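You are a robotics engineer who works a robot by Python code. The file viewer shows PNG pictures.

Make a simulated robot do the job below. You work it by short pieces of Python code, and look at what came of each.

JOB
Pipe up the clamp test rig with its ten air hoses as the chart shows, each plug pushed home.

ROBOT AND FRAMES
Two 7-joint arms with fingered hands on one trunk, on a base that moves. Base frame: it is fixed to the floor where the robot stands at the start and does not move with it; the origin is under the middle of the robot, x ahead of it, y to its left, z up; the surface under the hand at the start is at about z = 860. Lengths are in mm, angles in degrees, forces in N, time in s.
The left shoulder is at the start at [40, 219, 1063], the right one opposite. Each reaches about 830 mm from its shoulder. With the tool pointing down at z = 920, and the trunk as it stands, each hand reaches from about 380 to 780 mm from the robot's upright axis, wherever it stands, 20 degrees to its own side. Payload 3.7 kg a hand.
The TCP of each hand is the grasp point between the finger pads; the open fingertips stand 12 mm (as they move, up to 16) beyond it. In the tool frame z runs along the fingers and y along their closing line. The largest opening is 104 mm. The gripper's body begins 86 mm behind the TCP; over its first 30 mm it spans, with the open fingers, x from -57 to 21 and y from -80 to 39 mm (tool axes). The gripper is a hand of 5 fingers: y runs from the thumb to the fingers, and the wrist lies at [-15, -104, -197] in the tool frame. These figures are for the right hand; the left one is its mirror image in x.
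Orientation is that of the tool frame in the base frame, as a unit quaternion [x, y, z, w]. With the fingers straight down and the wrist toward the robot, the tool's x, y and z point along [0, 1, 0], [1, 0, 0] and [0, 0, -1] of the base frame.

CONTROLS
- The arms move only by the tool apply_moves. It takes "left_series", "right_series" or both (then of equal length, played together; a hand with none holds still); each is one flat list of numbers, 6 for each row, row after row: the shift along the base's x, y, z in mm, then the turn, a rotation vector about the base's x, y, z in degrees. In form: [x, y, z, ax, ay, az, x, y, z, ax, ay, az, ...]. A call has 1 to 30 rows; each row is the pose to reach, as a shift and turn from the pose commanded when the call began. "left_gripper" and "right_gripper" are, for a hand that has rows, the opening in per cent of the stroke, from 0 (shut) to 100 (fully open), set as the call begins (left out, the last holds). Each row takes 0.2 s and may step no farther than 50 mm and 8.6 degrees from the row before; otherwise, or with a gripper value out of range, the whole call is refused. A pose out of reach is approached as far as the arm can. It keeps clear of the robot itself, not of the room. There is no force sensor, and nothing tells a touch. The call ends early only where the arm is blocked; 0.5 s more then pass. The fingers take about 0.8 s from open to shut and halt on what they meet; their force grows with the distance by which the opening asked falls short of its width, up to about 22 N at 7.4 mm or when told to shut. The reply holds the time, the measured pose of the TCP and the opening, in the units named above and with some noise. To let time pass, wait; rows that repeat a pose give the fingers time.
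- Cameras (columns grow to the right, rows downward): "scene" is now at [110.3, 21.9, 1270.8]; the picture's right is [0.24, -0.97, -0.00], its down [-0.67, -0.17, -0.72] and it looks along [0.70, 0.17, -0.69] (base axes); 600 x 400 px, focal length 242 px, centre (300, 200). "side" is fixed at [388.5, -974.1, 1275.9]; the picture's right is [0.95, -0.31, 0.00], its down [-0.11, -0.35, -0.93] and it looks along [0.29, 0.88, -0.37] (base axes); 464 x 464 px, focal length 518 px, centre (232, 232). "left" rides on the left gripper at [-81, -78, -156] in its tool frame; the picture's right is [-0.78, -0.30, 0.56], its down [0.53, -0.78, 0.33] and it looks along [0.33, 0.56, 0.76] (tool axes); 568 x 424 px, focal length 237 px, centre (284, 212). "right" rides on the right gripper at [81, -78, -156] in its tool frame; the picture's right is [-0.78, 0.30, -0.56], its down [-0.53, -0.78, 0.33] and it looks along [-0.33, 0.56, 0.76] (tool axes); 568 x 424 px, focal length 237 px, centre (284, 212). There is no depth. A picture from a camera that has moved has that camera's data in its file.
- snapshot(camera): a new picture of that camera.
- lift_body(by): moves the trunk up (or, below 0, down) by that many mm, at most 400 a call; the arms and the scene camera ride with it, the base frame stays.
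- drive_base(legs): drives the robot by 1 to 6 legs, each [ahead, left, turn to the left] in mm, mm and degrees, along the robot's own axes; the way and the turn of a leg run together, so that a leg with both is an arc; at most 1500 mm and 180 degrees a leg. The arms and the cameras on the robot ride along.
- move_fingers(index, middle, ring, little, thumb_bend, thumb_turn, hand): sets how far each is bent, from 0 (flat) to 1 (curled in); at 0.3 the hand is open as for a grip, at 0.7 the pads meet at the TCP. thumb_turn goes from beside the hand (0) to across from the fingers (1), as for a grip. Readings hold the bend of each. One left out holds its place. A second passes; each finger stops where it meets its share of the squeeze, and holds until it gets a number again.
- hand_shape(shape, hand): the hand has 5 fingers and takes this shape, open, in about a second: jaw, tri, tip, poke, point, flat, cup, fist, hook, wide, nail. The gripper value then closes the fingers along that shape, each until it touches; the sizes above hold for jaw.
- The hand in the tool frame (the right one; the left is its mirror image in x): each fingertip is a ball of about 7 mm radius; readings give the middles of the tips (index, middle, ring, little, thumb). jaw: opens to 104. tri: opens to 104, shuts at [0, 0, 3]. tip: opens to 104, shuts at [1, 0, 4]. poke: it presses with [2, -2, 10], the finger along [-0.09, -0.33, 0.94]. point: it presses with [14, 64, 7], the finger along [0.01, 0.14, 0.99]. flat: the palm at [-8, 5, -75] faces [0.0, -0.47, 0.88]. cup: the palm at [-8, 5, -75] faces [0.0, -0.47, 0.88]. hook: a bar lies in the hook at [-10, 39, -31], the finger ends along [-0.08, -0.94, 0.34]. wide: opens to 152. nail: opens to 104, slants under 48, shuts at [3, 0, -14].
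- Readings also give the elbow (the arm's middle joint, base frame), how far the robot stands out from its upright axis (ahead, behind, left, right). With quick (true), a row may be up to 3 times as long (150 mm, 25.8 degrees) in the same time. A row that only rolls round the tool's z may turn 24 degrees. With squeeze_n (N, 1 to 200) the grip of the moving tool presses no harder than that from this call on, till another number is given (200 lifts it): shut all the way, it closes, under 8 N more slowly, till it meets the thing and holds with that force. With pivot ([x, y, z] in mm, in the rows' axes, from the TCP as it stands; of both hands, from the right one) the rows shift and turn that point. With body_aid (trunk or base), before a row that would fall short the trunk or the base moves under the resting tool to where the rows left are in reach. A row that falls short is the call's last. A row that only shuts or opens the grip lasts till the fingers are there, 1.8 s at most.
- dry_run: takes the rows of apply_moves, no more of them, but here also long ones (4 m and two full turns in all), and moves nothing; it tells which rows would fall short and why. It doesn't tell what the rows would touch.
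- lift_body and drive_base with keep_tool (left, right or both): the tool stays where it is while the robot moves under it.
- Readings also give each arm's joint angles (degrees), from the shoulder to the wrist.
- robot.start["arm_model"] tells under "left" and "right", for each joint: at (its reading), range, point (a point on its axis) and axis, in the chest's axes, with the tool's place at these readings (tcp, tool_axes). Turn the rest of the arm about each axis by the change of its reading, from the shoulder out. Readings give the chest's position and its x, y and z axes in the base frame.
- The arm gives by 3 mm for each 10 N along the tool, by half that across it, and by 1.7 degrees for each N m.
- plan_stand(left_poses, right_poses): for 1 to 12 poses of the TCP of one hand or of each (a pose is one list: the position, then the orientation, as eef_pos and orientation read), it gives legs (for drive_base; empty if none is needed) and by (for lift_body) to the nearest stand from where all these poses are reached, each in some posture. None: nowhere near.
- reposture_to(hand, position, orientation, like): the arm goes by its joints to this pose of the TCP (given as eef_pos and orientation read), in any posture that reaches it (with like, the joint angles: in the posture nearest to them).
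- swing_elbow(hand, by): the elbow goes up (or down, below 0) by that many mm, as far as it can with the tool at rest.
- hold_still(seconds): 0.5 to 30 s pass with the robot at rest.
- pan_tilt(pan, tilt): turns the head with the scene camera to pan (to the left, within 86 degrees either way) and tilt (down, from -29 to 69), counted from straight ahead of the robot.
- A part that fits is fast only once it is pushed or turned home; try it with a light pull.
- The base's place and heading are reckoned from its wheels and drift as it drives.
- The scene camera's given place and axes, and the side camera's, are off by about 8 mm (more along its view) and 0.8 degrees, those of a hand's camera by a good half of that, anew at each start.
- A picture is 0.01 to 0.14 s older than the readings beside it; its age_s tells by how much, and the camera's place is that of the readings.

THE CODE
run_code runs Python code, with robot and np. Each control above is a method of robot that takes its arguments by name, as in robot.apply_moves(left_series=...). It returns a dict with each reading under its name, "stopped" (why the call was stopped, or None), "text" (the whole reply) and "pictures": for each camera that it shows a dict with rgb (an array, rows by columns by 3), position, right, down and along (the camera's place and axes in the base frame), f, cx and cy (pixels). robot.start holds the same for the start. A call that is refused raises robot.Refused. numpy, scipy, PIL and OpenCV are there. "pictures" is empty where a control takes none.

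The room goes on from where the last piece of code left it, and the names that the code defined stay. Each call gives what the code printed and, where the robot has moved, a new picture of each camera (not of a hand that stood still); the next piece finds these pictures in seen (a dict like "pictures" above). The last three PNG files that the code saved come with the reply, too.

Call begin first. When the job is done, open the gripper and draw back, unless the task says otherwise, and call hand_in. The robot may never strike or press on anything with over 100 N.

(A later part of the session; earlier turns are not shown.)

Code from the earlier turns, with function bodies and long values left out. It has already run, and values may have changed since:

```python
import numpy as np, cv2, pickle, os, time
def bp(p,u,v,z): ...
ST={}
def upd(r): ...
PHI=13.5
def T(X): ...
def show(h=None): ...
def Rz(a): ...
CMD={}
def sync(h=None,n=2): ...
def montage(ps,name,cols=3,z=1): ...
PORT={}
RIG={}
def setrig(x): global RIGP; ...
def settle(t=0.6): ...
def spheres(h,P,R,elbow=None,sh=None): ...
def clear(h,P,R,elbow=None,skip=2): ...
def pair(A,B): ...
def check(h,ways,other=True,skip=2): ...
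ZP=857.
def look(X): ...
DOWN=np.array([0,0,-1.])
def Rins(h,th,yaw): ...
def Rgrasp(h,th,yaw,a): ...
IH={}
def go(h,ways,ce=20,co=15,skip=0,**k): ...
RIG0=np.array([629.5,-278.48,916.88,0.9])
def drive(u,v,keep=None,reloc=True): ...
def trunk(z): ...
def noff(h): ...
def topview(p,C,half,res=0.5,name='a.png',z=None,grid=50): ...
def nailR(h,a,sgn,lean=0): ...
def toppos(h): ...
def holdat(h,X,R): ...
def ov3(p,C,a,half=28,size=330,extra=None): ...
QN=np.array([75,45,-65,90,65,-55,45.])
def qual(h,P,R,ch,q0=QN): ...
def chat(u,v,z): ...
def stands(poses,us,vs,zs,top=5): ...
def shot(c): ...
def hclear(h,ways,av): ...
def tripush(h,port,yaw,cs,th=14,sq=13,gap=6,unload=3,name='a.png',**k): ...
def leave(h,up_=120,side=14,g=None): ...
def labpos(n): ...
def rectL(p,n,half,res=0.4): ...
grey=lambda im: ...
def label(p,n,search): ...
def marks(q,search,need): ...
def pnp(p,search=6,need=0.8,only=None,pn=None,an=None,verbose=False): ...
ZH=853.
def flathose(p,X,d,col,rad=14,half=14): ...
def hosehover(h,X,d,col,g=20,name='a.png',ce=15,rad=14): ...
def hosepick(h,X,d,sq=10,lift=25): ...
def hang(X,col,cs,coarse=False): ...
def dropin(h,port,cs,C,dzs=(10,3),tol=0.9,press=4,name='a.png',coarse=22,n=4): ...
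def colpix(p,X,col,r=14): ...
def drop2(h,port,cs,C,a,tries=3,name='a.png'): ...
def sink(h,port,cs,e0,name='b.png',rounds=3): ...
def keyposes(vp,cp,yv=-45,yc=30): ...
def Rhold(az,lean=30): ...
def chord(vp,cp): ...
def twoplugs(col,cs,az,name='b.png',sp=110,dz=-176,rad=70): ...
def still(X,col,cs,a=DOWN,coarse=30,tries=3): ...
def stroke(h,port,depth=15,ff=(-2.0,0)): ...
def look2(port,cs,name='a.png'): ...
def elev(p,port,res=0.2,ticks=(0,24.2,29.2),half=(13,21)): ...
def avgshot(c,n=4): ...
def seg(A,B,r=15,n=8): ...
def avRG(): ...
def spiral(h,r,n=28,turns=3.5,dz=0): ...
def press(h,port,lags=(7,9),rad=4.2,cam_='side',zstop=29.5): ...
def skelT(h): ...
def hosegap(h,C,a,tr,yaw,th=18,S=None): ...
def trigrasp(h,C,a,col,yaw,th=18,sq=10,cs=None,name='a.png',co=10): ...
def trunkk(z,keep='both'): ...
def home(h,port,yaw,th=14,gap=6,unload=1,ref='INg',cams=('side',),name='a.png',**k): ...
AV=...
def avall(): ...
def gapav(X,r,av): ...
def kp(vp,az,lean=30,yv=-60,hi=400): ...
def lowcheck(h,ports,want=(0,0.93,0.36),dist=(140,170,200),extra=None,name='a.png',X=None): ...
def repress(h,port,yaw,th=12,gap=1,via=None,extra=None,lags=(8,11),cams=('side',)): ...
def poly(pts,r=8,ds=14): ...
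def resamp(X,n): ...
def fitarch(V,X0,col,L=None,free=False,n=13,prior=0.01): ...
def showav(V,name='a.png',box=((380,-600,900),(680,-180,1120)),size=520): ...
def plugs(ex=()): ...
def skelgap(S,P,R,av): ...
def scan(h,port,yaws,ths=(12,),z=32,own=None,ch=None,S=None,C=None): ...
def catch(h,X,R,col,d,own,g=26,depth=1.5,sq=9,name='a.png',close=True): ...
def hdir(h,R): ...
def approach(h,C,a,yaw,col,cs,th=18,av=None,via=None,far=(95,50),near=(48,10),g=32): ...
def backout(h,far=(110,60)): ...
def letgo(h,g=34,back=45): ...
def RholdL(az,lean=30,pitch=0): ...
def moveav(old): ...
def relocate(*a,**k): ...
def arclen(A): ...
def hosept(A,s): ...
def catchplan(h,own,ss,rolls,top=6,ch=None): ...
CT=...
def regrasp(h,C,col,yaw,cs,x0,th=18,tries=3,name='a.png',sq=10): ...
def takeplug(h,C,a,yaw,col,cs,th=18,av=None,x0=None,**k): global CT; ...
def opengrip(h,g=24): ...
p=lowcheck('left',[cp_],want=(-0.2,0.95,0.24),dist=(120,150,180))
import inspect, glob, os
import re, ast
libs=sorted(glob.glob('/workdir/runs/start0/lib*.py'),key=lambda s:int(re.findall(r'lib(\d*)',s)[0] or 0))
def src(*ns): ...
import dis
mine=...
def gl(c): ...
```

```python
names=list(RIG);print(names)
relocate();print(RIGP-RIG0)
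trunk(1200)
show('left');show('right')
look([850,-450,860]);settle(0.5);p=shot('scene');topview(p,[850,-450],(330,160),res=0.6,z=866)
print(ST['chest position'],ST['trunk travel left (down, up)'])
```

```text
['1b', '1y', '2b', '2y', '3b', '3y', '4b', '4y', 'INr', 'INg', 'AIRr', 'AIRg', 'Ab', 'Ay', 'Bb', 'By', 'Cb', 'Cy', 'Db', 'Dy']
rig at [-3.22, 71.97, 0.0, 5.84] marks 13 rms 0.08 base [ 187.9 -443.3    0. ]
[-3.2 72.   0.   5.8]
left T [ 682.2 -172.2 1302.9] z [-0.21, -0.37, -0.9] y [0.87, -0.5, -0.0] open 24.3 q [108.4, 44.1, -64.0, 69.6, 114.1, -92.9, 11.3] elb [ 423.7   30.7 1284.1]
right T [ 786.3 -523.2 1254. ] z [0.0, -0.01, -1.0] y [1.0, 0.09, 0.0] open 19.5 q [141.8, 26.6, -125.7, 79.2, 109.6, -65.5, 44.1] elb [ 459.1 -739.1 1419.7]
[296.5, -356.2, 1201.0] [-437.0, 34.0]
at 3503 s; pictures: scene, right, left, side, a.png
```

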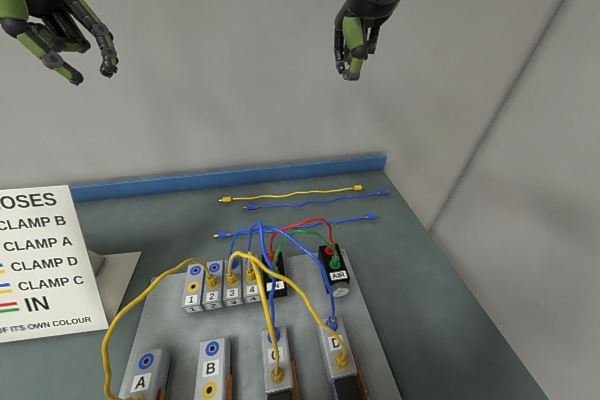

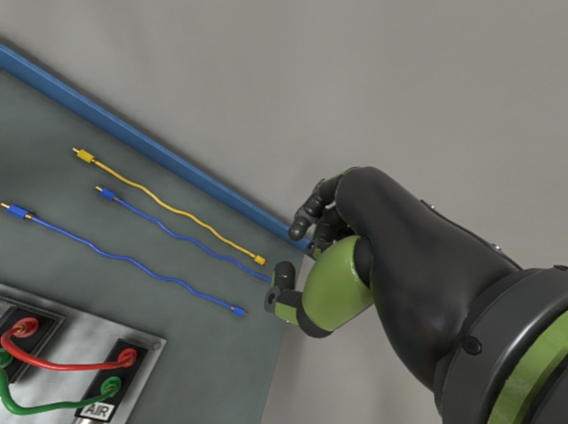

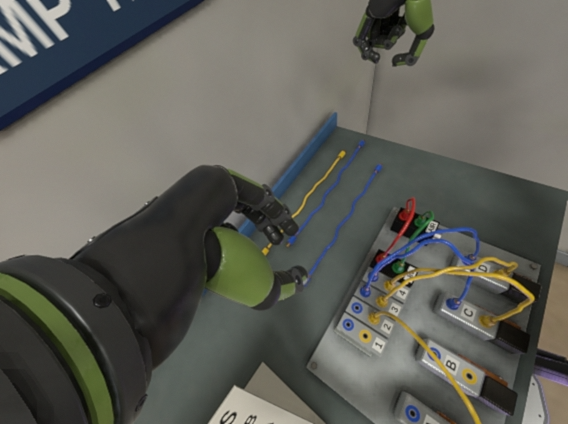

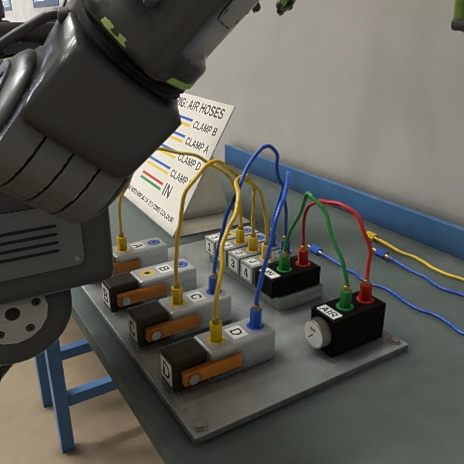

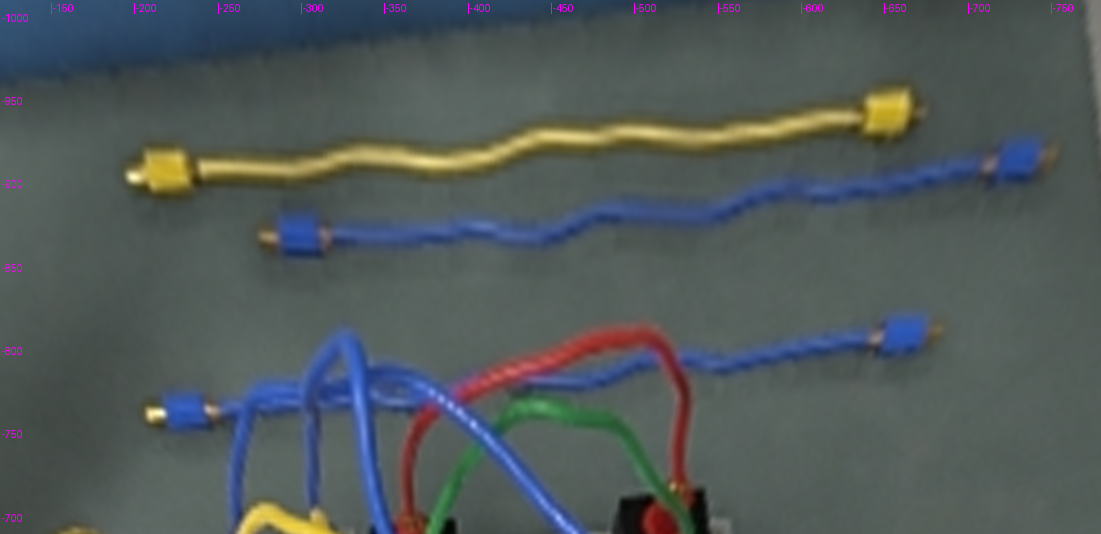

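```python
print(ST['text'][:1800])
print([os.path.basename(x_) for x_ in sorted(glob.glob('/workdir/runs/start0/*'),key=os.path.getmtime)[-15:]])
src('chest','chT','track','okpath')
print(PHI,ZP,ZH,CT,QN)
```

```text
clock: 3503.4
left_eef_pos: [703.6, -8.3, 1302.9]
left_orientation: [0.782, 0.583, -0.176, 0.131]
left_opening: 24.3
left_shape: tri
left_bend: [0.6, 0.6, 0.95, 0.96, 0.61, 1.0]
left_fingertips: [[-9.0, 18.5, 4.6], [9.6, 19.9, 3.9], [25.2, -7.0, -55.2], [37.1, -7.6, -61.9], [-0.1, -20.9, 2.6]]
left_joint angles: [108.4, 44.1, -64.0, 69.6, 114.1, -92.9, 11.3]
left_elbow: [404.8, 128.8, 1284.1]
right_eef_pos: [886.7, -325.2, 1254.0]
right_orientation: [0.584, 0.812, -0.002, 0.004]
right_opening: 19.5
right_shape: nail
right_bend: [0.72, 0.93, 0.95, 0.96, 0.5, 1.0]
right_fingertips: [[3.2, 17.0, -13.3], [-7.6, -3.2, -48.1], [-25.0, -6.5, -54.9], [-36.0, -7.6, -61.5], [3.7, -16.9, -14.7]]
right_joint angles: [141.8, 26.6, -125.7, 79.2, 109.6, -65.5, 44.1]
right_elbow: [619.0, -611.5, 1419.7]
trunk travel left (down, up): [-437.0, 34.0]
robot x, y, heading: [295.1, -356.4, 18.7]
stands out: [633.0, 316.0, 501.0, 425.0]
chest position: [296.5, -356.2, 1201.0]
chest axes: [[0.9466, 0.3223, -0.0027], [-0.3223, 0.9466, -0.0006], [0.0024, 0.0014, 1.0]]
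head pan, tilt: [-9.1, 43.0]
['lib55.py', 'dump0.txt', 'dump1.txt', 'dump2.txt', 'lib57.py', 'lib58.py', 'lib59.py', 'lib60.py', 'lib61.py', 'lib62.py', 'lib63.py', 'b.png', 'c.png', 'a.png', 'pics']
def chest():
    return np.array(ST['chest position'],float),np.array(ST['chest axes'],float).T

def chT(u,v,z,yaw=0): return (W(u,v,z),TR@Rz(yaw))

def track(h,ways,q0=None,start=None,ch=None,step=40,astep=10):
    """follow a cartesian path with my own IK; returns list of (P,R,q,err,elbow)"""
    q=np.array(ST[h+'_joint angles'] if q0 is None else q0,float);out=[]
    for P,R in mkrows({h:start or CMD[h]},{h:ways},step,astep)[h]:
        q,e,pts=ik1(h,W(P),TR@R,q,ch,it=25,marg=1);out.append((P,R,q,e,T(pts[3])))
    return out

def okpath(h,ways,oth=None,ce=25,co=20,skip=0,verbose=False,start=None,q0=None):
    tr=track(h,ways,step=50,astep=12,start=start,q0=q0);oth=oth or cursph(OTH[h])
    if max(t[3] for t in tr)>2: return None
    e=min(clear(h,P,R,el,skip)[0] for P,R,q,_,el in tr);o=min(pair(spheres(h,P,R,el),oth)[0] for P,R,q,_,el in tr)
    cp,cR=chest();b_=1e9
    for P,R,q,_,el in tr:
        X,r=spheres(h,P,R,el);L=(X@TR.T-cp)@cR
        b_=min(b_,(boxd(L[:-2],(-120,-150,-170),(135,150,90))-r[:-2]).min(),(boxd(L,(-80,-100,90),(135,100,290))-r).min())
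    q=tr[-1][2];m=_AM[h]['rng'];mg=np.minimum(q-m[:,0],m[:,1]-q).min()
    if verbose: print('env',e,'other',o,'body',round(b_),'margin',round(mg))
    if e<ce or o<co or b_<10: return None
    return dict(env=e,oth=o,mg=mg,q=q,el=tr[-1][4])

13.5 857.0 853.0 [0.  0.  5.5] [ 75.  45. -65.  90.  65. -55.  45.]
at 3503 s; pictures: none, as the robot has not moved
```

```python
try:
    r=upd(robot.lift_body(by=100.0));print(r['stopped'],r['chest position'],r['trunk travel left (down, up)']);print(r['text'][:300])
except Exception as ex: print('refused',ex)
settle(0.5);sync(n=1);print(ST['chest position'])
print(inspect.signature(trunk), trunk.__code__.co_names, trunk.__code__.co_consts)
```

```text
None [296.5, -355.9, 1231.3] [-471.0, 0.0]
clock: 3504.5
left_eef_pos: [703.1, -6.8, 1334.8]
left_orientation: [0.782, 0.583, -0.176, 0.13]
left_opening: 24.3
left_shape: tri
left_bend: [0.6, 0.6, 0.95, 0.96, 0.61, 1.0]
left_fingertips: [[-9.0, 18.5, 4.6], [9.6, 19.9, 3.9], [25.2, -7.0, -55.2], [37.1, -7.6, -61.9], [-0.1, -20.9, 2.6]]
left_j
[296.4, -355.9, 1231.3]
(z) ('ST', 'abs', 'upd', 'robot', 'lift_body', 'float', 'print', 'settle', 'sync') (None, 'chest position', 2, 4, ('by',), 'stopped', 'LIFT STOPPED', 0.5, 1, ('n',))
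at 3506 s; pictures: scene, right, left, side
```

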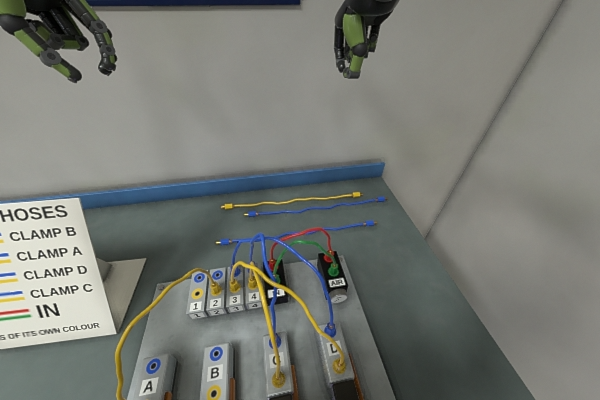

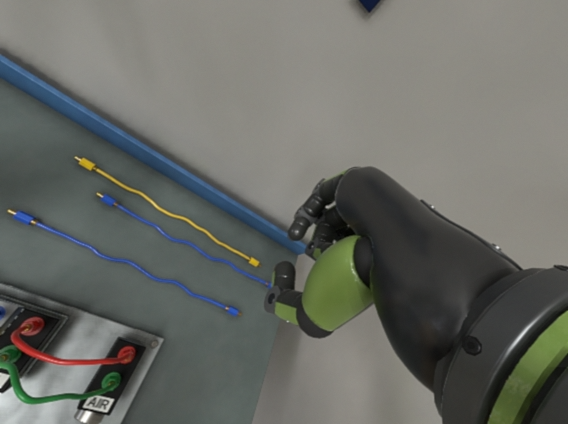

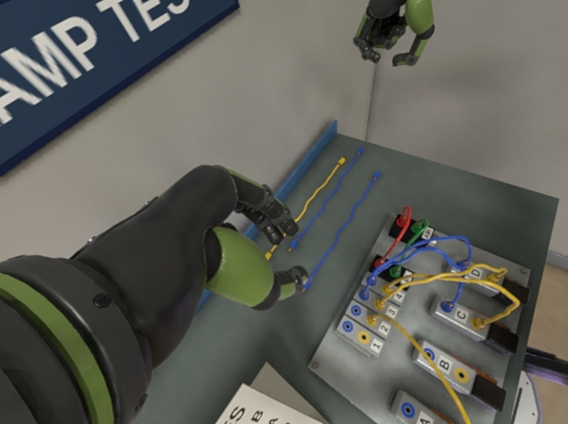

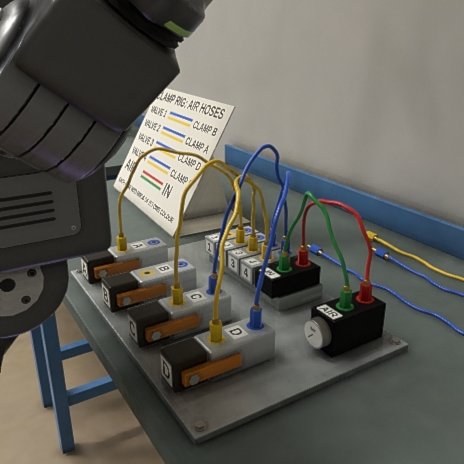

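```python
src('spheres','skel','pair','clear','envd')
for k_,A_ in AV.items(): print(k_,'apex',A_[A_[:,2].argmax(),:3])
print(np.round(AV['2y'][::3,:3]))
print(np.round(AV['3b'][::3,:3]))
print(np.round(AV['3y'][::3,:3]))
scan('left','2b',range(-90,-19,10),ths=(13,18),ch=chat(120,-400,1230))
```

```text
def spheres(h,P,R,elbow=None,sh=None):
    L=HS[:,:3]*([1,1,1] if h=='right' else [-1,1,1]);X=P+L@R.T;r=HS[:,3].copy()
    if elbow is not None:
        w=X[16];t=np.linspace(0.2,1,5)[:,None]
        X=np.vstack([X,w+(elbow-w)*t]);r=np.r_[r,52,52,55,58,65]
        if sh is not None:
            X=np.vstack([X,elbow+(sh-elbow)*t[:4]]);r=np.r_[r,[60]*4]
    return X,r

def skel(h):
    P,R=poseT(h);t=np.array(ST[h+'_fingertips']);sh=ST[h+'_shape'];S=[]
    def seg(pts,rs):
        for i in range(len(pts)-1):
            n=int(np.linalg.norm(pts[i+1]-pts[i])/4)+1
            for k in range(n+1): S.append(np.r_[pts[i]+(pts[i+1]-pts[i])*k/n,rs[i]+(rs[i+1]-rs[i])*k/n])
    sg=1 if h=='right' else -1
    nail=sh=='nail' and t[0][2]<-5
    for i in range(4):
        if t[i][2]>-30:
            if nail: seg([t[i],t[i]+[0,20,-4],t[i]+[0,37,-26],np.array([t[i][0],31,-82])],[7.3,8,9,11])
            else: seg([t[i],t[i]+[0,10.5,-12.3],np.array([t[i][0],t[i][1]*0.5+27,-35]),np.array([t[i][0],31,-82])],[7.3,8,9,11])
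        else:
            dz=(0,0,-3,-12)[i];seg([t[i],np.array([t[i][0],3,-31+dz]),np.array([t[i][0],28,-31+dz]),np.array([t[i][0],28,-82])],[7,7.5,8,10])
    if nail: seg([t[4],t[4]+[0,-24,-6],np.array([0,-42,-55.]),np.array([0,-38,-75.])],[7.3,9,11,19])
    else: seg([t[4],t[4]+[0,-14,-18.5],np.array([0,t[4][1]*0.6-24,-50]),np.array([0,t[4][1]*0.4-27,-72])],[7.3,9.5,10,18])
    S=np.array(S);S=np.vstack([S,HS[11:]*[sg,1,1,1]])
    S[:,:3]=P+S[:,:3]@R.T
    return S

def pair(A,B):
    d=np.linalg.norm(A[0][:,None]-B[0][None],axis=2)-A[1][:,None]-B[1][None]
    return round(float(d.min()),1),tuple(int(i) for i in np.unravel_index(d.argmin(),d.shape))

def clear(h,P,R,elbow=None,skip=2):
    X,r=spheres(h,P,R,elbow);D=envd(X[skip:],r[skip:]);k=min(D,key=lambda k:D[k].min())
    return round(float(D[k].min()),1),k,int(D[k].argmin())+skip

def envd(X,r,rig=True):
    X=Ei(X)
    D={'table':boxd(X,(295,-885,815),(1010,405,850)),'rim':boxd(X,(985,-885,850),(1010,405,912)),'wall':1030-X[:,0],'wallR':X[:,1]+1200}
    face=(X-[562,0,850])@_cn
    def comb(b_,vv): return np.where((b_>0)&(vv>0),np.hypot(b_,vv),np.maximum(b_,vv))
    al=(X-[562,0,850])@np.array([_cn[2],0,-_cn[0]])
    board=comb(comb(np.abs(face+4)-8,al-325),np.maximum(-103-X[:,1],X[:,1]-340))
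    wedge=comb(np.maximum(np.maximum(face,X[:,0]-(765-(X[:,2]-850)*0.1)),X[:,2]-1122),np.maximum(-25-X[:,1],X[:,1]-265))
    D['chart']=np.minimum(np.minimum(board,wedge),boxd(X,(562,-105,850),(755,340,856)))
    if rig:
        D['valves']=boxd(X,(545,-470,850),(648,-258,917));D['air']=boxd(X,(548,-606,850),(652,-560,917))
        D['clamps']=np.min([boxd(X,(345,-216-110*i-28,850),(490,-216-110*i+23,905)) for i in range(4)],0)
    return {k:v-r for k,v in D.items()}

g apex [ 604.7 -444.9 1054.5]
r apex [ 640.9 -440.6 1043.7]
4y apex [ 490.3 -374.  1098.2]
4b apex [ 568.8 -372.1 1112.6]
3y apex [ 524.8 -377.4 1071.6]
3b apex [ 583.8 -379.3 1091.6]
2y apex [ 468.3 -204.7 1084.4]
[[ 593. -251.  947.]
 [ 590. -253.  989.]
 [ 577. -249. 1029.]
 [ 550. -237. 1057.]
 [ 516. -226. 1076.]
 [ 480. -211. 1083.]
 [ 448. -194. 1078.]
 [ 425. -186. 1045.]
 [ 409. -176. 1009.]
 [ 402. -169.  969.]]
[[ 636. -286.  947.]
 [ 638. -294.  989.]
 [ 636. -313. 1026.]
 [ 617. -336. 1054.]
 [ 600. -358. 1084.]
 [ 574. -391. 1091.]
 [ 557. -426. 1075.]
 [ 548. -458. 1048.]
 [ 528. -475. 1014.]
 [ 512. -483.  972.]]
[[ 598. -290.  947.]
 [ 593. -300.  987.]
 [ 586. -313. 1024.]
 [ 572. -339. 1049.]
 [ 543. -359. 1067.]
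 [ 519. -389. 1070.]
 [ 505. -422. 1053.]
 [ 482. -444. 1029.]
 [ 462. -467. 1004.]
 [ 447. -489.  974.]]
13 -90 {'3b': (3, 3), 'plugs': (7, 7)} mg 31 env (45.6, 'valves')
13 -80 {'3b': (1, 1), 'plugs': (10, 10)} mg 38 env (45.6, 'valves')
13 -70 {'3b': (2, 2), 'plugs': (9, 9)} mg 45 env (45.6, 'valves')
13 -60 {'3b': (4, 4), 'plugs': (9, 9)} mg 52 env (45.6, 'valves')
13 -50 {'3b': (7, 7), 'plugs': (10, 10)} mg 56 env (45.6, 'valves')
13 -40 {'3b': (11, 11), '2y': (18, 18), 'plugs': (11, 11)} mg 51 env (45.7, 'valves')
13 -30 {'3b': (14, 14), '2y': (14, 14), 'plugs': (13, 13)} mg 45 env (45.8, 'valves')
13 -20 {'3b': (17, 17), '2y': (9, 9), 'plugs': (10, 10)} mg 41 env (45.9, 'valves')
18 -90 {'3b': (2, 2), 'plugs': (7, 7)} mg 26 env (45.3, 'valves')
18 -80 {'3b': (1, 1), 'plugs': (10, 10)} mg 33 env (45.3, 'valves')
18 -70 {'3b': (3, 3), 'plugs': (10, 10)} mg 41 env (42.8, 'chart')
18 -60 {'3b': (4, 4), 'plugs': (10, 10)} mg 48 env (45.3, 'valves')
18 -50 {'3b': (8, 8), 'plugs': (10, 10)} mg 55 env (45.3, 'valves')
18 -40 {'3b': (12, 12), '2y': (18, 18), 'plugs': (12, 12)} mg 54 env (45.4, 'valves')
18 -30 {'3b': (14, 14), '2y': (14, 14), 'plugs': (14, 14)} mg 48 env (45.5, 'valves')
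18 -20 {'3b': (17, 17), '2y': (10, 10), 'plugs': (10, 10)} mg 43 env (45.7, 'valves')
at 3506 s; pictures: none, as the robot has not moved
```

```python
def legcurve(Xp,az,Cc,n=14):
    """rough curve from pinch (horizontal tangent) to collar (vertical tangent)"""
    d=Rz(az)@[1,0,0];t=np.linspace(0,1,n)[:,None];hz=np.linalg.norm((Cc-Xp)[:2]);vt=Xp[2]-Cc[2]
    sg=np.sign((Cc-Xp)@d)
    B=[Xp,Xp+sg*d*hz*0.6,Cc+[0,0,vt*0.7],Cc]
    return (1-t)**3*B[0]+3*t*(1-t)**2*B[1]+3*t*t*(1-t)*B[2]+t**3*B[3]
SL=skelT('left');SR=skelT('right')
def sk(S,P,R): return np.c_[P+S[:,:3]@R.T,S[:,3]]
def gap2(A,B): return (np.linalg.norm(A[:,None,:3]-B[None,:,:3],axis=2)-A[:,None,3]-B[None,:,3]).min()
for s_,hz,dz in((200,110,176),(255,118,232)):
  for az in(-25,-15,-5,10):
    for yaw in(-35,-45,-55):
        Cp=PORT['2b']+[10,16,52];Xp=Cp+Rz(az)@[-hz,0,0]+[0,0,dz];Rl=Rins('left',18,yaw);Pl=Cp-Rl@CT;Pr,Rr=holdat('right',Xp,Rhold(az,30))
        g1=pair(spheres('left',Pl,Rl),spheres('right',Pr,Rr));g1b=gap2(sk(SL,Pl,Rl),sk(SR,Pr,Rr))
        leg=np.c_[legcurve(Xp,az,Cp+[0,0,17])[:-3],np.full(11,3.)]
        fs=400-s_;Cf=Xp+Rz(az)@[-(110 if fs==200 else 95),0,0]+[0,0,-(160 if fs==200 else 95)]
        fl=np.c_[np.vstack([legcurve(Xp,az,Cf),Cf-[0,0,15],Cf-[0,0,35]]),np.r_[np.full(14,3.),9,6]]
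        print(s_,az,yaw,'pair',g1,round(g1b),'rear leg-left',round(gap2(leg,sk(SL,Pl,Rl))),'front leg-left',round(gap2(fl,sk(SL,Pl,Rl))),'front-arches',round(gap2(fl,avall())),'rear-arches',round(gap2(leg,avall())),'R-arches',round(gap2(sk(SR,Pr,Rr),avall())))
```

```text
200 -25 -35 pair (-11.7, (17, 8)) -23 rear leg-left -8 front leg-left -1 front-arches 39 rear-arches 60 R-arches 43
200 -25 -45 pair (-19.8, (17, 8)) -22 rear leg-left -13 front leg-left -5 front-arches 39 rear-arches 60 R-arches 43
200 -25 -55 pair (-16.6, (17, 8)) -17 rear leg-left -4 front leg-left 3 front-arches 39 rear-arches 60 R-arches 43
200 -15 -35 pair (-19.8, (17, 8)) -22 rear leg-left -13 front leg-left -5 front-arches 8 rear-arches 59 R-arches 44
200 -15 -45 pair (-16.6, (17, 8)) -17 rear leg-left -4 front leg-left 3 front-arches 8 rear-arches 59 R-arches 44
200 -15 -55 pair (-5.9, (17, 2)) -9 rear leg-left 9 front leg-left 16 front-arches 8 rear-arches 59 R-arches 44
200 -5 -35 pair (-16.6, (17, 8)) -17 rear leg-left -4 front leg-left 3 front-arches 16 rear-arches 59 R-arches 51
200 -5 -45 pair (-5.9, (17, 2)) -9 rear leg-left 9 front leg-left 16 front-arches 16 rear-arches 59 R-arches 51
200 -5 -55 pair (7.6, (17, 2)) 3 rear leg-left 15 front leg-left 31 front-arches 16 rear-arches 59 R-arches 51
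200 10 -35 pair (0.5, (17, 2)) -3 rear leg-left 15 front leg-left 23 front-arches 57 rear-arches 58 R-arches 63
200 10 -45 pair (15.2, (17, 2)) 10 rear leg-left 16 front leg-left 38 front-arches 57 rear-arches 58 R-arches 63
200 10 -55 pair (29.4, (17, 9)) 23 rear leg-left 16 front leg-left 54 front-arches 57 rear-arches 58 R-arches 63
255 -25 -35 pair (0.9, (17, 1)) 10 rear leg-left 8 front leg-left 23 front-arches 42 rear-arches 70 R-arches 96
255 -25 -45 pair (-0.7, (17, 1)) 14 rear leg-left 7 front leg-left 21 front-arches 42 rear-arches 70 R-arches 96
255 -25 -55 pair (6.5, (17, 1)) 23 rear leg-left 10 front leg-left 25 front-arches 42 rear-arches 70 R-arches 96
255 -15 -35 pair (-0.7, (17, 1)) 14 rear leg-left 7 front leg-left 21 front-arches 7 rear-arches 69 R-arches 96
255 -15 -45 pair (6.5, (17, 1)) 23 rear leg-left 10 front leg-left 25 front-arches 7 rear-arches 69 R-arches 96
255 -15 -55 pair (13.9, (17, 0)) 30 rear leg-left 13 front leg-left 34 front-arches 7 rear-arches 69 R-arches 96
255 -5 -35 pair (6.5, (17, 1)) 23 rear leg-left 10 front leg-left 25 front-arches 15 rear-arches 69 R-arches 101
255 -5 -45 pair (13.9, (17, 0)) 30 rear leg-left 13 front leg-left 34 front-arches 15 rear-arches 69 R-arches 101
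255 -5 -55 pair (23.8, (17, 0)) 39 rear leg-left 14 front leg-left 46 front-arches 15 rear-arches 69 R-arches 101
255 10 -35 pair (18.3, (17, 0)) 34 rear leg-left 13 front leg-left 40 front-arches 61 rear-arches 69 R-arches 106
255 10 -45 pair (29.9, (17, 0)) 45 rear leg-left 14 front leg-left 53 front-arches 61 rear-arches 69 R-arches 106
255 10 -55 pair (43.6, (17, 0)) 57 rear leg-left 15 front leg-left 67 front-arches 61 rear-arches 69 R-arches 106
at 3506 s; pictures: none, as the robot has not moved
```

```python
d0=np.array([-0.10,0.995,0]);X=np.array([876,-462,ZH]);R=nailR('right',d0,1);Pp=np.array([X[0],X[1],ZP])-R@noff('right')
o=stands([('right',Pp,R),('right',Pp+[0,0,260],R)],[160,190,210],[-380,-440],[1130,1160,1190,1220])
for z in (1130,1160,1190):
    m,q,el=qual('right',Pp,R,chat(188,-443,z));print(z,round(m),q,el,clear('right',Pp,R,el,2),gap2(np.c_[spheres('right',Pp,R,el)],avall()))
```

```text
(37, 190, -380, 1190, [37, 37])
(37, 210, -380, 1220, [41, 37])
(35, 190, -440, 1190, [35, 35])
(35, 210, -380, 1190, [45, 35])
(35, 210, -440, 1220, [39, 35])
1130 39 [ 74.4  20.2 -78.7  64.1  47.2 -62.3  49.3] [ 564.2 -693.5 1052.3] (2.7, 'table', 2) 29.79636559916193
1160 37 [ 71.7  19.3 -79.4  61.8  45.3 -59.1  49.8] [ 561.2 -688.7 1068.2] (2.7, 'table', 2) 30.250404368598666
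1190 34 [ 69.2  18.  -79.9  58.6  43.6 -55.8  50. ] [ 557.8 -682.  1084.2] (2.7, 'table', 2) 30.5430275777057
at 3506 s; pictures: none, as the robot has not moved
```

```python
trunk(1190)
ws=[(Pp+[0,0,230],R),(Pp+[0,0,90],R)];print(hclear('right',ws,avall()));check('right',ws)
go('right',ws,grip=15)
X,d=hosehover('right',X,d0,'b',g=15);show('right')
```

```text
87.2
right ikerr 0.0 env (92.7, 'table', 2) other (194.0, (17, 2)) q [ 106.3   10.9 -139.    65.3   90.   -34.    63.5] elb [ 570.7 -648.1 1268.8]
hose [ 885.  -461.1  853. ] [-0.36, 0.93, 0.0] peak 85 n 57
right T [ 879.6 -481.6  891.8] z [-0.0, -0.0, -1.0] y [1.0, 0.1, -0.0] open 15.0 q [96.2, 17.9, -124.2, 64.6, 74.3, -40.3, 63.3] elb [ 575.6 -684.6 1215.6]
at 3513 s; pictures: scene, right, left, side, a.png
```

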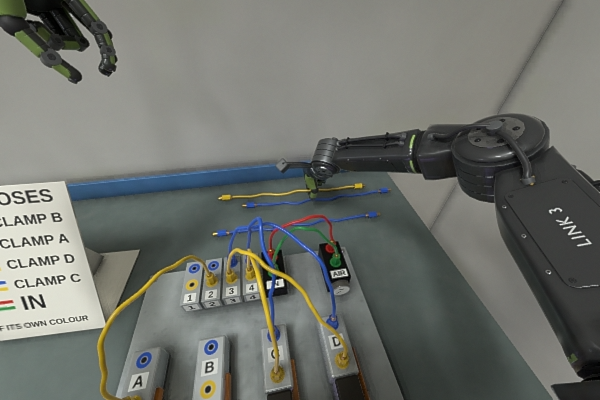

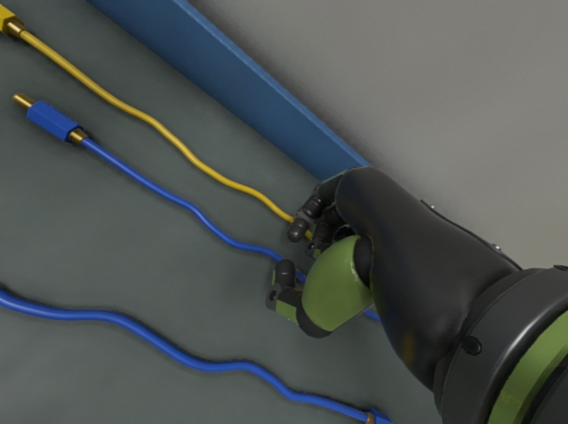

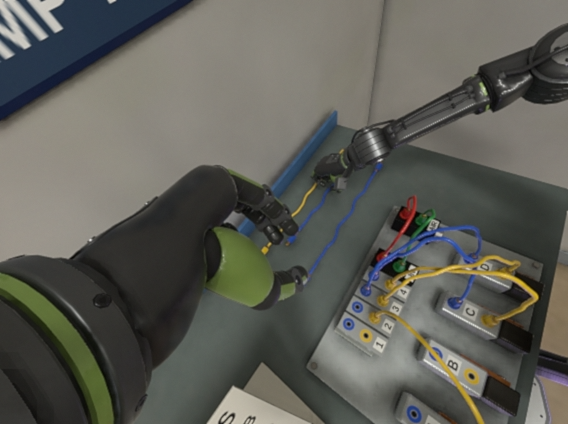

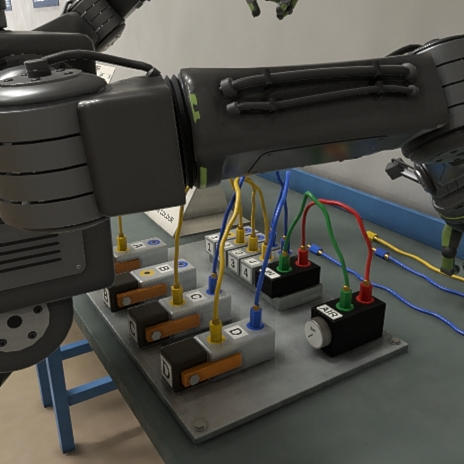

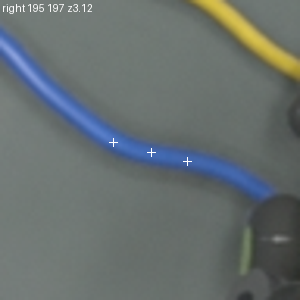

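```python
p=pnp(shot('right'),4);print(p['nring'],bp(p,(86,141),ZH+4),bp(p,(240,248),ZH))
hosepick('right',X,(d+d0)/2,sq=9,lift=30)
```

```text
Traceback (most recent call last):
  File "code331", line 1, in <module>
    p=pnp(shot('right'),4);print(p['nring'],bp(p,(86,141),ZH+4),bp(p,(240,248),ZH))
                                            ~~^^^^^^^^^^^^^^^^^
TypeError: bp() missing 1 required positional argument: 'z'
at 3513 s; pictures: none, as the robot has not moved
```

```python
src('bp')
p=pnp(shot('right'),4);print(p['nring'],bp(p,86,141,ZH+4),bp(p,240,248,ZH))
hosepick('right',X,(d+d0)/2,sq=9,lift=30)
```

```text
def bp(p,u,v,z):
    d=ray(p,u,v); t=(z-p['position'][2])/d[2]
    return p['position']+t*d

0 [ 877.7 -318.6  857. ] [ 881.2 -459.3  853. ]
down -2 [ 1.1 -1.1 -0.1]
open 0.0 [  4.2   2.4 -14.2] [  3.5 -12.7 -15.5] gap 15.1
at 3520 s; pictures: scene, right, side
```

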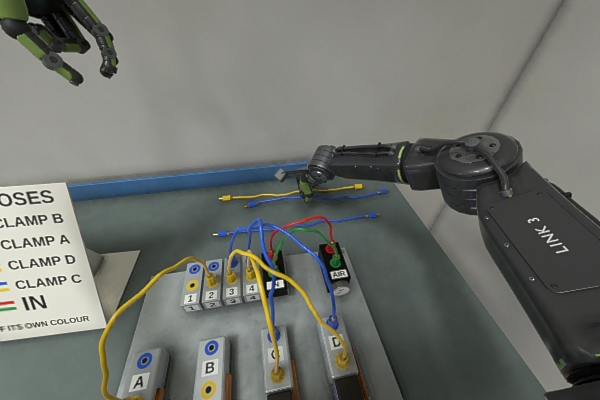

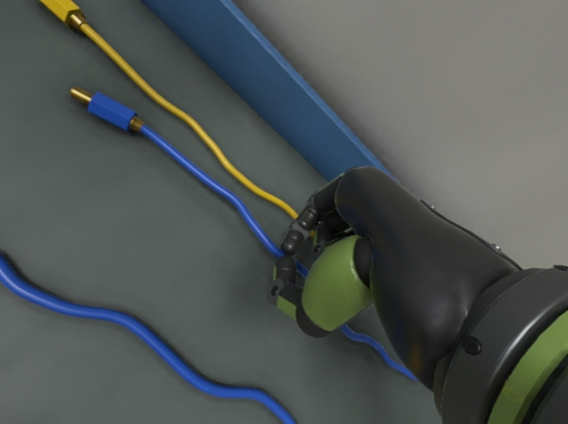

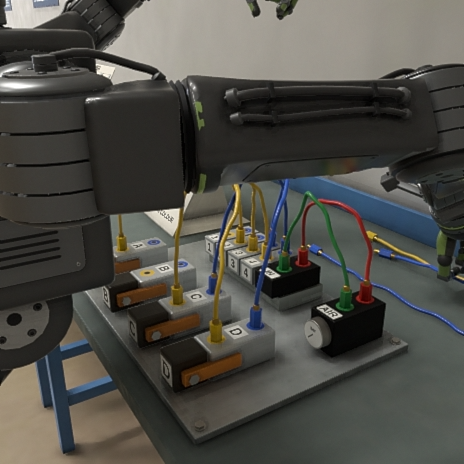

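```python
P,R=CMD['right'];ws=[(P+[-5,-5,120],R),(P+[-15,-20,300],R)];check('right',ws)
go('right',ws,step=14,ce=5,skip=2);settle(1);t_=np.array(ST['right_fingertips']);print('gap',t_[0,1]-t_[4,1]);show('right')
```

```text
right ikerr 0.0 env (61.8, 'table', 2) other (208.3, (17, 3)) q [ 117.9   20.7 -109.5   59.6   98.6  -63.2   31. ] elb [ 542.5 -699.1 1330.8]
gap 15.1
right T [ 871.8 -483.4 1171.6] z [0.0, -0.0, -1.0] y [0.97, 0.23, 0.0] open 0.0 q [118.5, 20.8, -109.9, 59.8, 98.9, -63.3, 30.9] elb [ 540.5 -699.6 1332.4]
at 3526 s; pictures: scene, right, side
```

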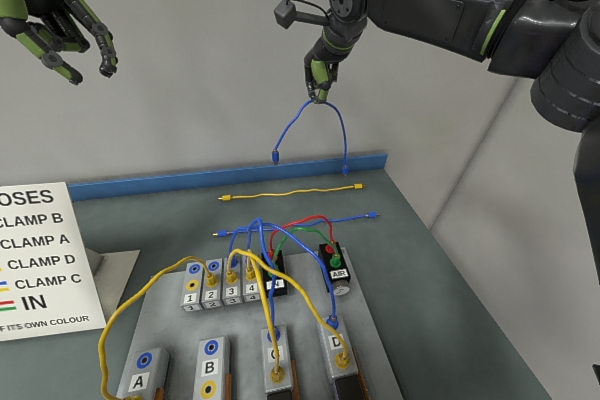

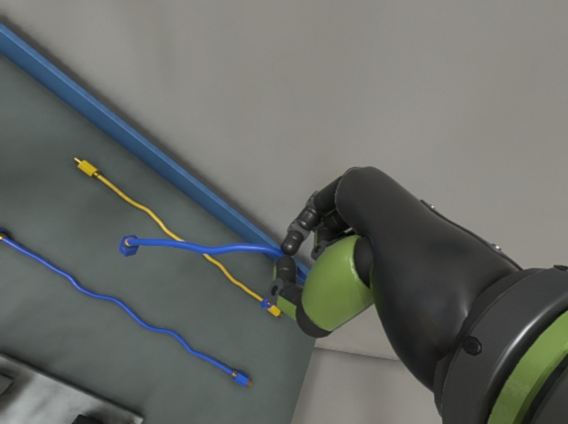

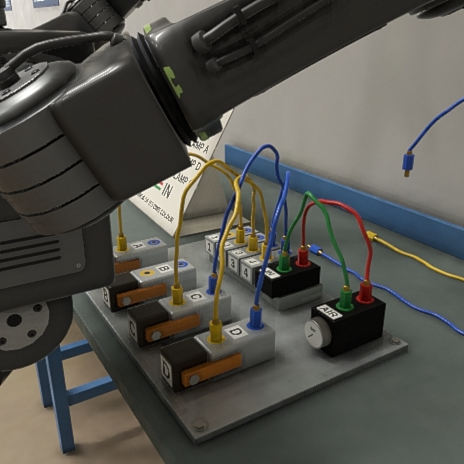

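```python
def kp2(vp,az,lean=30,yv=-40,hi=480,hz=112,dz=235):
    Rl=Rins('left',18,yv);dd=Rz(az)@[-hz,0,0];Xh=PORT[vp]+[14,20,0]+dd
    return [('right',)+holdat('right',Xh+[0,0,hi],Rhold(az,lean)),('right',)+holdat('right',Xh+[0,0,52+dz],Rhold(az,lean)),('right',)+holdat('right',Xh+[-10,-25,dz+5],Rhold(az,lean)),
     ('left',PORT[vp]+[14,20,52]-Rl@CT+Rl@[75,0,-70],Rl),('left',PORT[vp]+[0,0,30]-Rl@CT,Rl)]
for lean in (30,45):
    print(lean);o=stands(kp2('2b',10,lean),[40,80,120,160],[-440,-400,-360,-320,-280],[1230],top=4)
trunk(1230);show('right');show('left')
```

```text
30
(38, 120, -360, 1230, [41, 44, 38, 40, 54])
(37, 120, -320, 1230, [39, 43, 37, 41, 53])
(36, 120, -400, 1230, [36, 46, 41, 39, 54])
(36, 120, -280, 1230, [36, 42, 37, 40, 47])
45
(39, 120, -400, 1230, [39, 44, 39, 39, 54])
(38, 120, -360, 1230, [41, 42, 38, 40, 54])
(36, 120, -320, 1230, [37, 39, 36, 41, 53])
(34, 120, -440, 1230, [34, 42, 40, 36, 54])
right T [ 871.3 -483.9 1208.9] z [0.0, -0.0, -1.0] y [0.97, 0.23, 0.0] open 0.0 q [118.9, 20.7, -110.4, 59.9, 99.4, -63.1, 31.0] elb [ 539.5 -699.4 1369.1]
left T [ 681.5 -171.3 1330.9] z [-0.21, -0.37, -0.9] y [0.87, -0.5, -0.0] open 24.3 q [108.8, 44.2, -64.2, 69.6, 114.3, -93.0, 11.4] elb [ 426.6   34.9 1316.9]
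at 3532 s; pictures: scene, right, left, side
```

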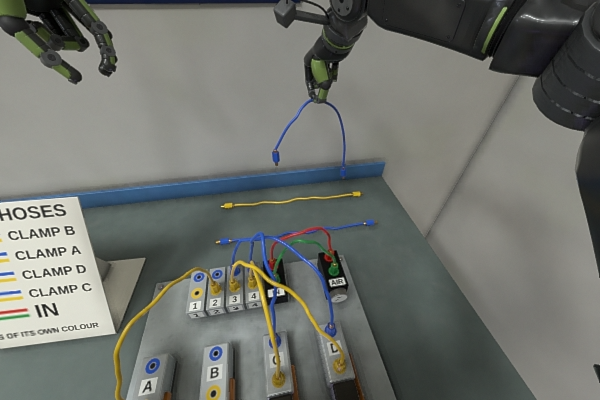

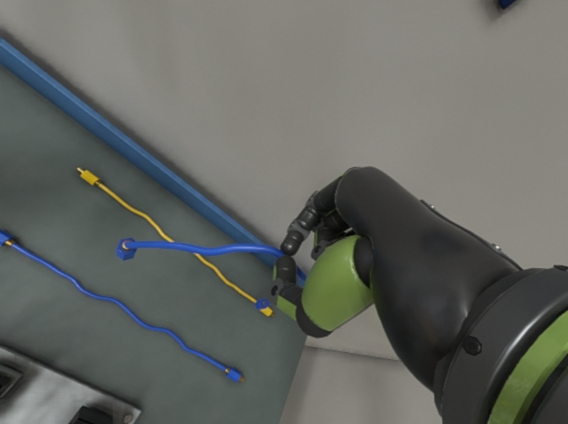

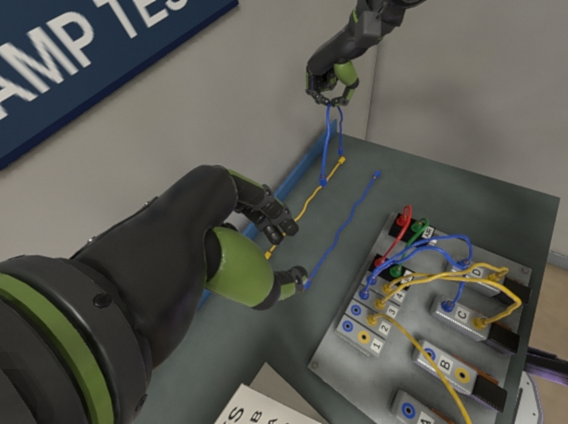

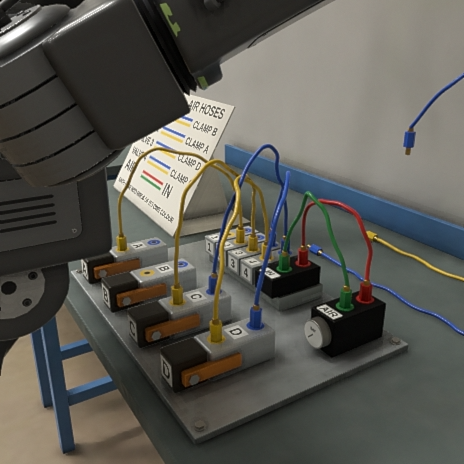

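```python
az=10;Rl=Rins('left',18,-40)
go('left',[([700,-60,1300],Rl)])
ws=[holdat('right',[800,-470,1340],Rhold(-50,10)),holdat('right',[720,-450,1405],Rhold(-20,25))];check('right',ws);go('right',ws,step=25,astep=6)
drive(120,-380)
Xh=PORT['2b']+[14,20,0]+Rz(az)@[-112,0,0];Xh[2]=1400
ws=[holdat('right',Xh,Rhold(az,30))];check('right',ws);go('right',ws,step=25,astep=6);settle(2);sync(n=1)
show('right');show('left');t_=np.array(ST['right_fingertips']);print('gap',t_[0,1]-t_[4,1])
```

```text
right ikerr 0.0 env (153.8, 'wall', 11) other (320.8, (17, 3)) q [120.1  37.9 -79.9  74.3 128.3 -64.  -19.3] elb [ 504.6 -787.9 1362.8]
rig at [-3.65, 71.86, 0.0, 5.91] marks 13 rms 0.06 base [ 117.3 -378.7    0. ]
right ikerr 0.0 env (363.2, 'wall', 10) other (222.0, (9, 4)) q [112.   20.7 -69.2  75.5 138.3 -62.5 -30.1] elb [ 473.9 -643.2 1348.2]
right T [ 536.5 -235.6 1387.4] z [-0.09, 0.49, -0.87] y [-0.15, 0.85, 0.5] open 0.0 q [111.6, 20.8, -68.4, 76.0, 137.3, -62.6, -29.3] elb [ 472.9 -643.  1347.8]
left T [ 624.    -3.7 1301.3] z [-0.2, -0.23, -0.95] y [0.76, -0.65, -0.0] open 24.3 q [108.1, 43.0, -63.1, 47.8, 109.6, -104.7, -20.3] elb [ 356.3   84.3 1313.7]
gap 14.4
at 3550 s; pictures: scene, right, left, side
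```

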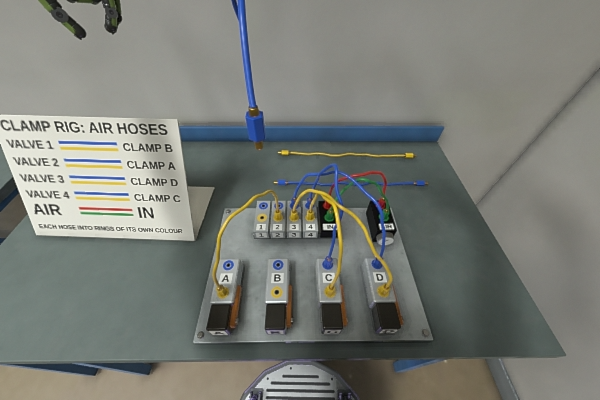

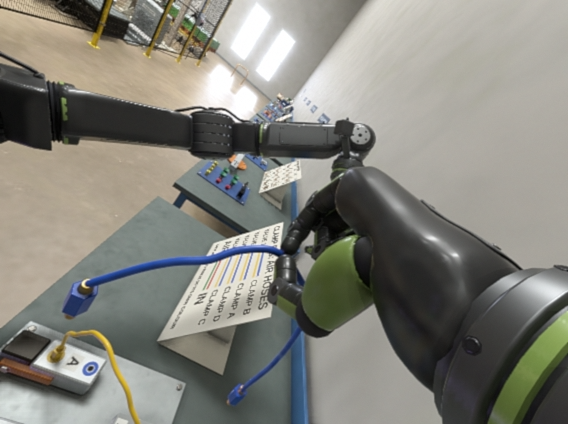

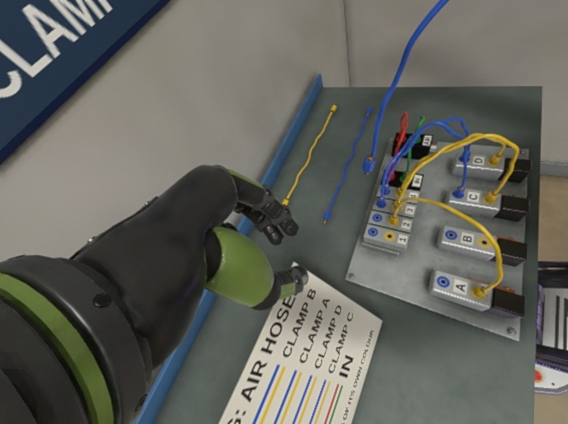

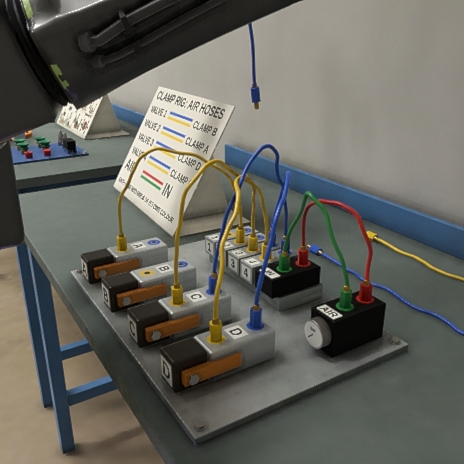

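```python
src('tri','views','toppos')
cs=('left','right','side')
Xp=toppos('right');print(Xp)
Cr,ar,V=still(Xp+Rz(az)@[105,0,0]+[0,0,-240],'b',cs,DOWN,50)
ims=[ov3(p,Cr,ar,35,220) for p in V.values()]
Cf,af,V=still(Xp+Rz(az)@[-112,0,0]+[0,0,-110],'b',('right','scene'),DOWN,50)
ims+=[ov3(p,Cf,af,35,220) for p in V.values()];montage(ims,'a.png',5)
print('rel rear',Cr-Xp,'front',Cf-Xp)
```

```text
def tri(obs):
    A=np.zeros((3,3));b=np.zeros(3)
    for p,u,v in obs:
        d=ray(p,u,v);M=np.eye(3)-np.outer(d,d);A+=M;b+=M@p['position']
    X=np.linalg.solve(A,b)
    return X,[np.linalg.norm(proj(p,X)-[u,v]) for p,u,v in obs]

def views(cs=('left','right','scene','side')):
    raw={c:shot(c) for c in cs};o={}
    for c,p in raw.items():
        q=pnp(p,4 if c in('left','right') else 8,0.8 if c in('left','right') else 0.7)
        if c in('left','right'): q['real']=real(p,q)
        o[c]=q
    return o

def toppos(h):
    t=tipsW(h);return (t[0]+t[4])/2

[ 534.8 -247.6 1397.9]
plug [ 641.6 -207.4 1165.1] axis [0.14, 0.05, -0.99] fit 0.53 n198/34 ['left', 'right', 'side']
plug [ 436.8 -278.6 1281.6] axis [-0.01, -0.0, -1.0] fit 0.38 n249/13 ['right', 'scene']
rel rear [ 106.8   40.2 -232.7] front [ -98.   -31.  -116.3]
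at 3555 s; pictures: a.png
```

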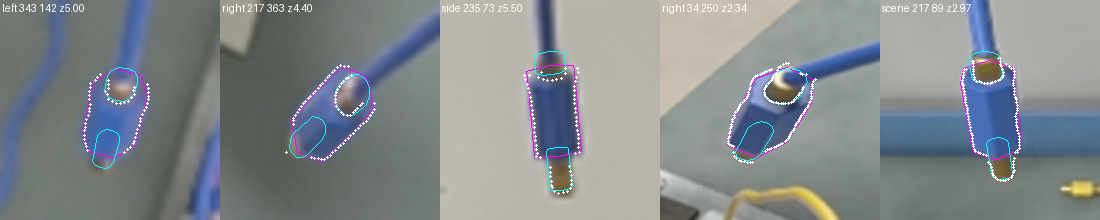

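```python
relR=Cr-Xp;relF=Cf-Xp;port='2b';yaw=-40
tgt=PORT[port]+[14,20,54];P,R=CMD['right'];dl=tgt-Cr
ws=[(P+[dl[0],dl[1],-40],R),(P+dl,R)];check('right',ws);print(hclear('right',ws,avall()))
go('right',ws,step=15);settle(1)
print('elbow',T(ST['right_elbow']));look(PORT[port]);settle(1.5);sync(n=1)
cs=('left','scene','side','right')
C,a,V=still(tgt,'b',cs,ar,30);montage([ov3(p,C,a,35,220) for p in V.values()],'a.png',4);print(C-PORT[port]);show('right')
```

```text
right ikerr 0.0 env (273.0, 'valves', 5) other (222.8, (9, 4)) q [ 90.3  32.3 -74.9  97.9 129.3 -47.2 -38.8] elb [ 477.5 -699.5 1235.3]
104.8
elbow [ 475.1 -707.4 1242.4]
plug [ 640.6 -233.6  969.5] axis [0.14, 0.02, -0.99] fit 0.51 n157/59 ['left', 'scene', 'side', 'right']
[10.1 12.7 52.6]
right T [ 538.3 -257.5 1193.4] z [-0.09, 0.49, -0.87] y [-0.15, 0.85, 0.5] open 0.0 q [92.2, 33.4, -77.0, 99.4, 131.0, -45.6, -39.3] elb [ 475.1 -707.4 1242.4]
at 3563 s; pictures: scene, right, side, a.png
```

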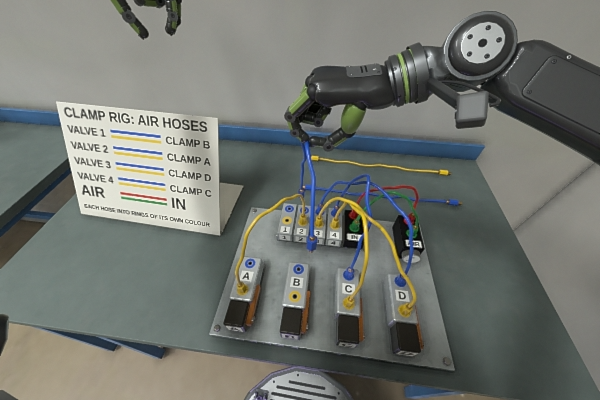

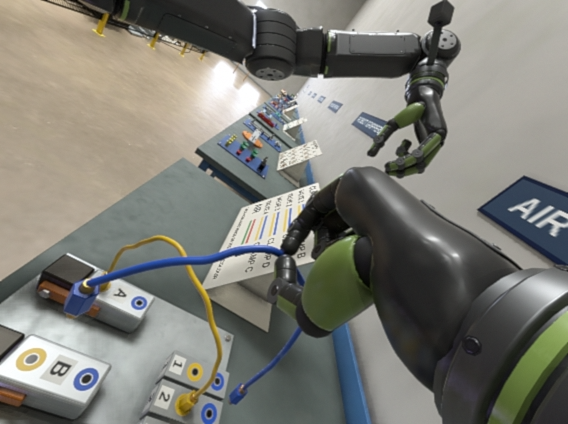

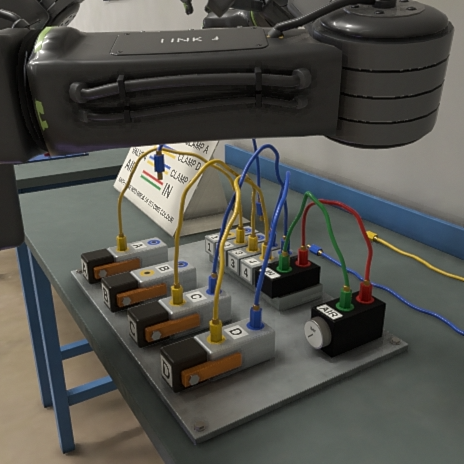

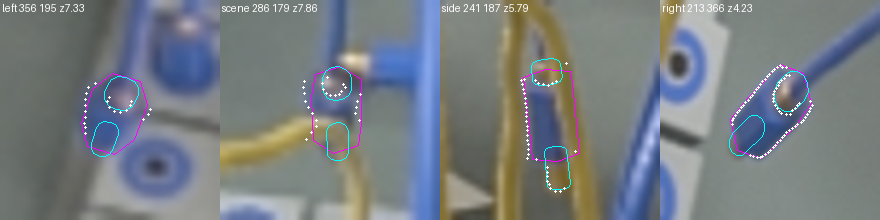

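```python
Rg=Rgrasp('left',18,yaw,a)
C,a=takeplug('left',C,a,yaw,'b',cs,av=avall(),via=[([690,-130,1200],Rg)],far=(85,55))
print(ST['left_fingertips'],IH['left'])
```

```text
hose clearance 80.8 pair at grasp (31.7, (17, 0))
plug [ 640.3 -235.   968.5] axis [0.15, 0.03, -0.99] fit 0.35 n220/66 ['left', 'scene', 'side', 'right']
left c [ 0.5 -1.5  4.9] th 17.9 ph 0.6 open 32.3 tips y [ 24.4  23.9 -24.1] rings [8, 12, 5, 9] fit 0.26 n206 sd [0.4 0.4]
left c [ 1.2 -2.5  5.6] th 11.6 ph -2.5 open 5.8 tips y [  7.7   9.7 -13.7] rings [8, 12, 6, 9] fit 0.35 n130 sd [0.7 0.6]
[[-9.2, 7.7, 3.8], [9.1, 9.7, 5.5], [24.5, -5.9, -63.4], [36.0, -6.1, -68.7], [0.4, -13.7, 3.0]] (array([ 1.2, -2.5,  5.6]), array([ 0.2, -0. ,  1. ]))
at 3573 s; pictures: scene, left, side, b.png
```

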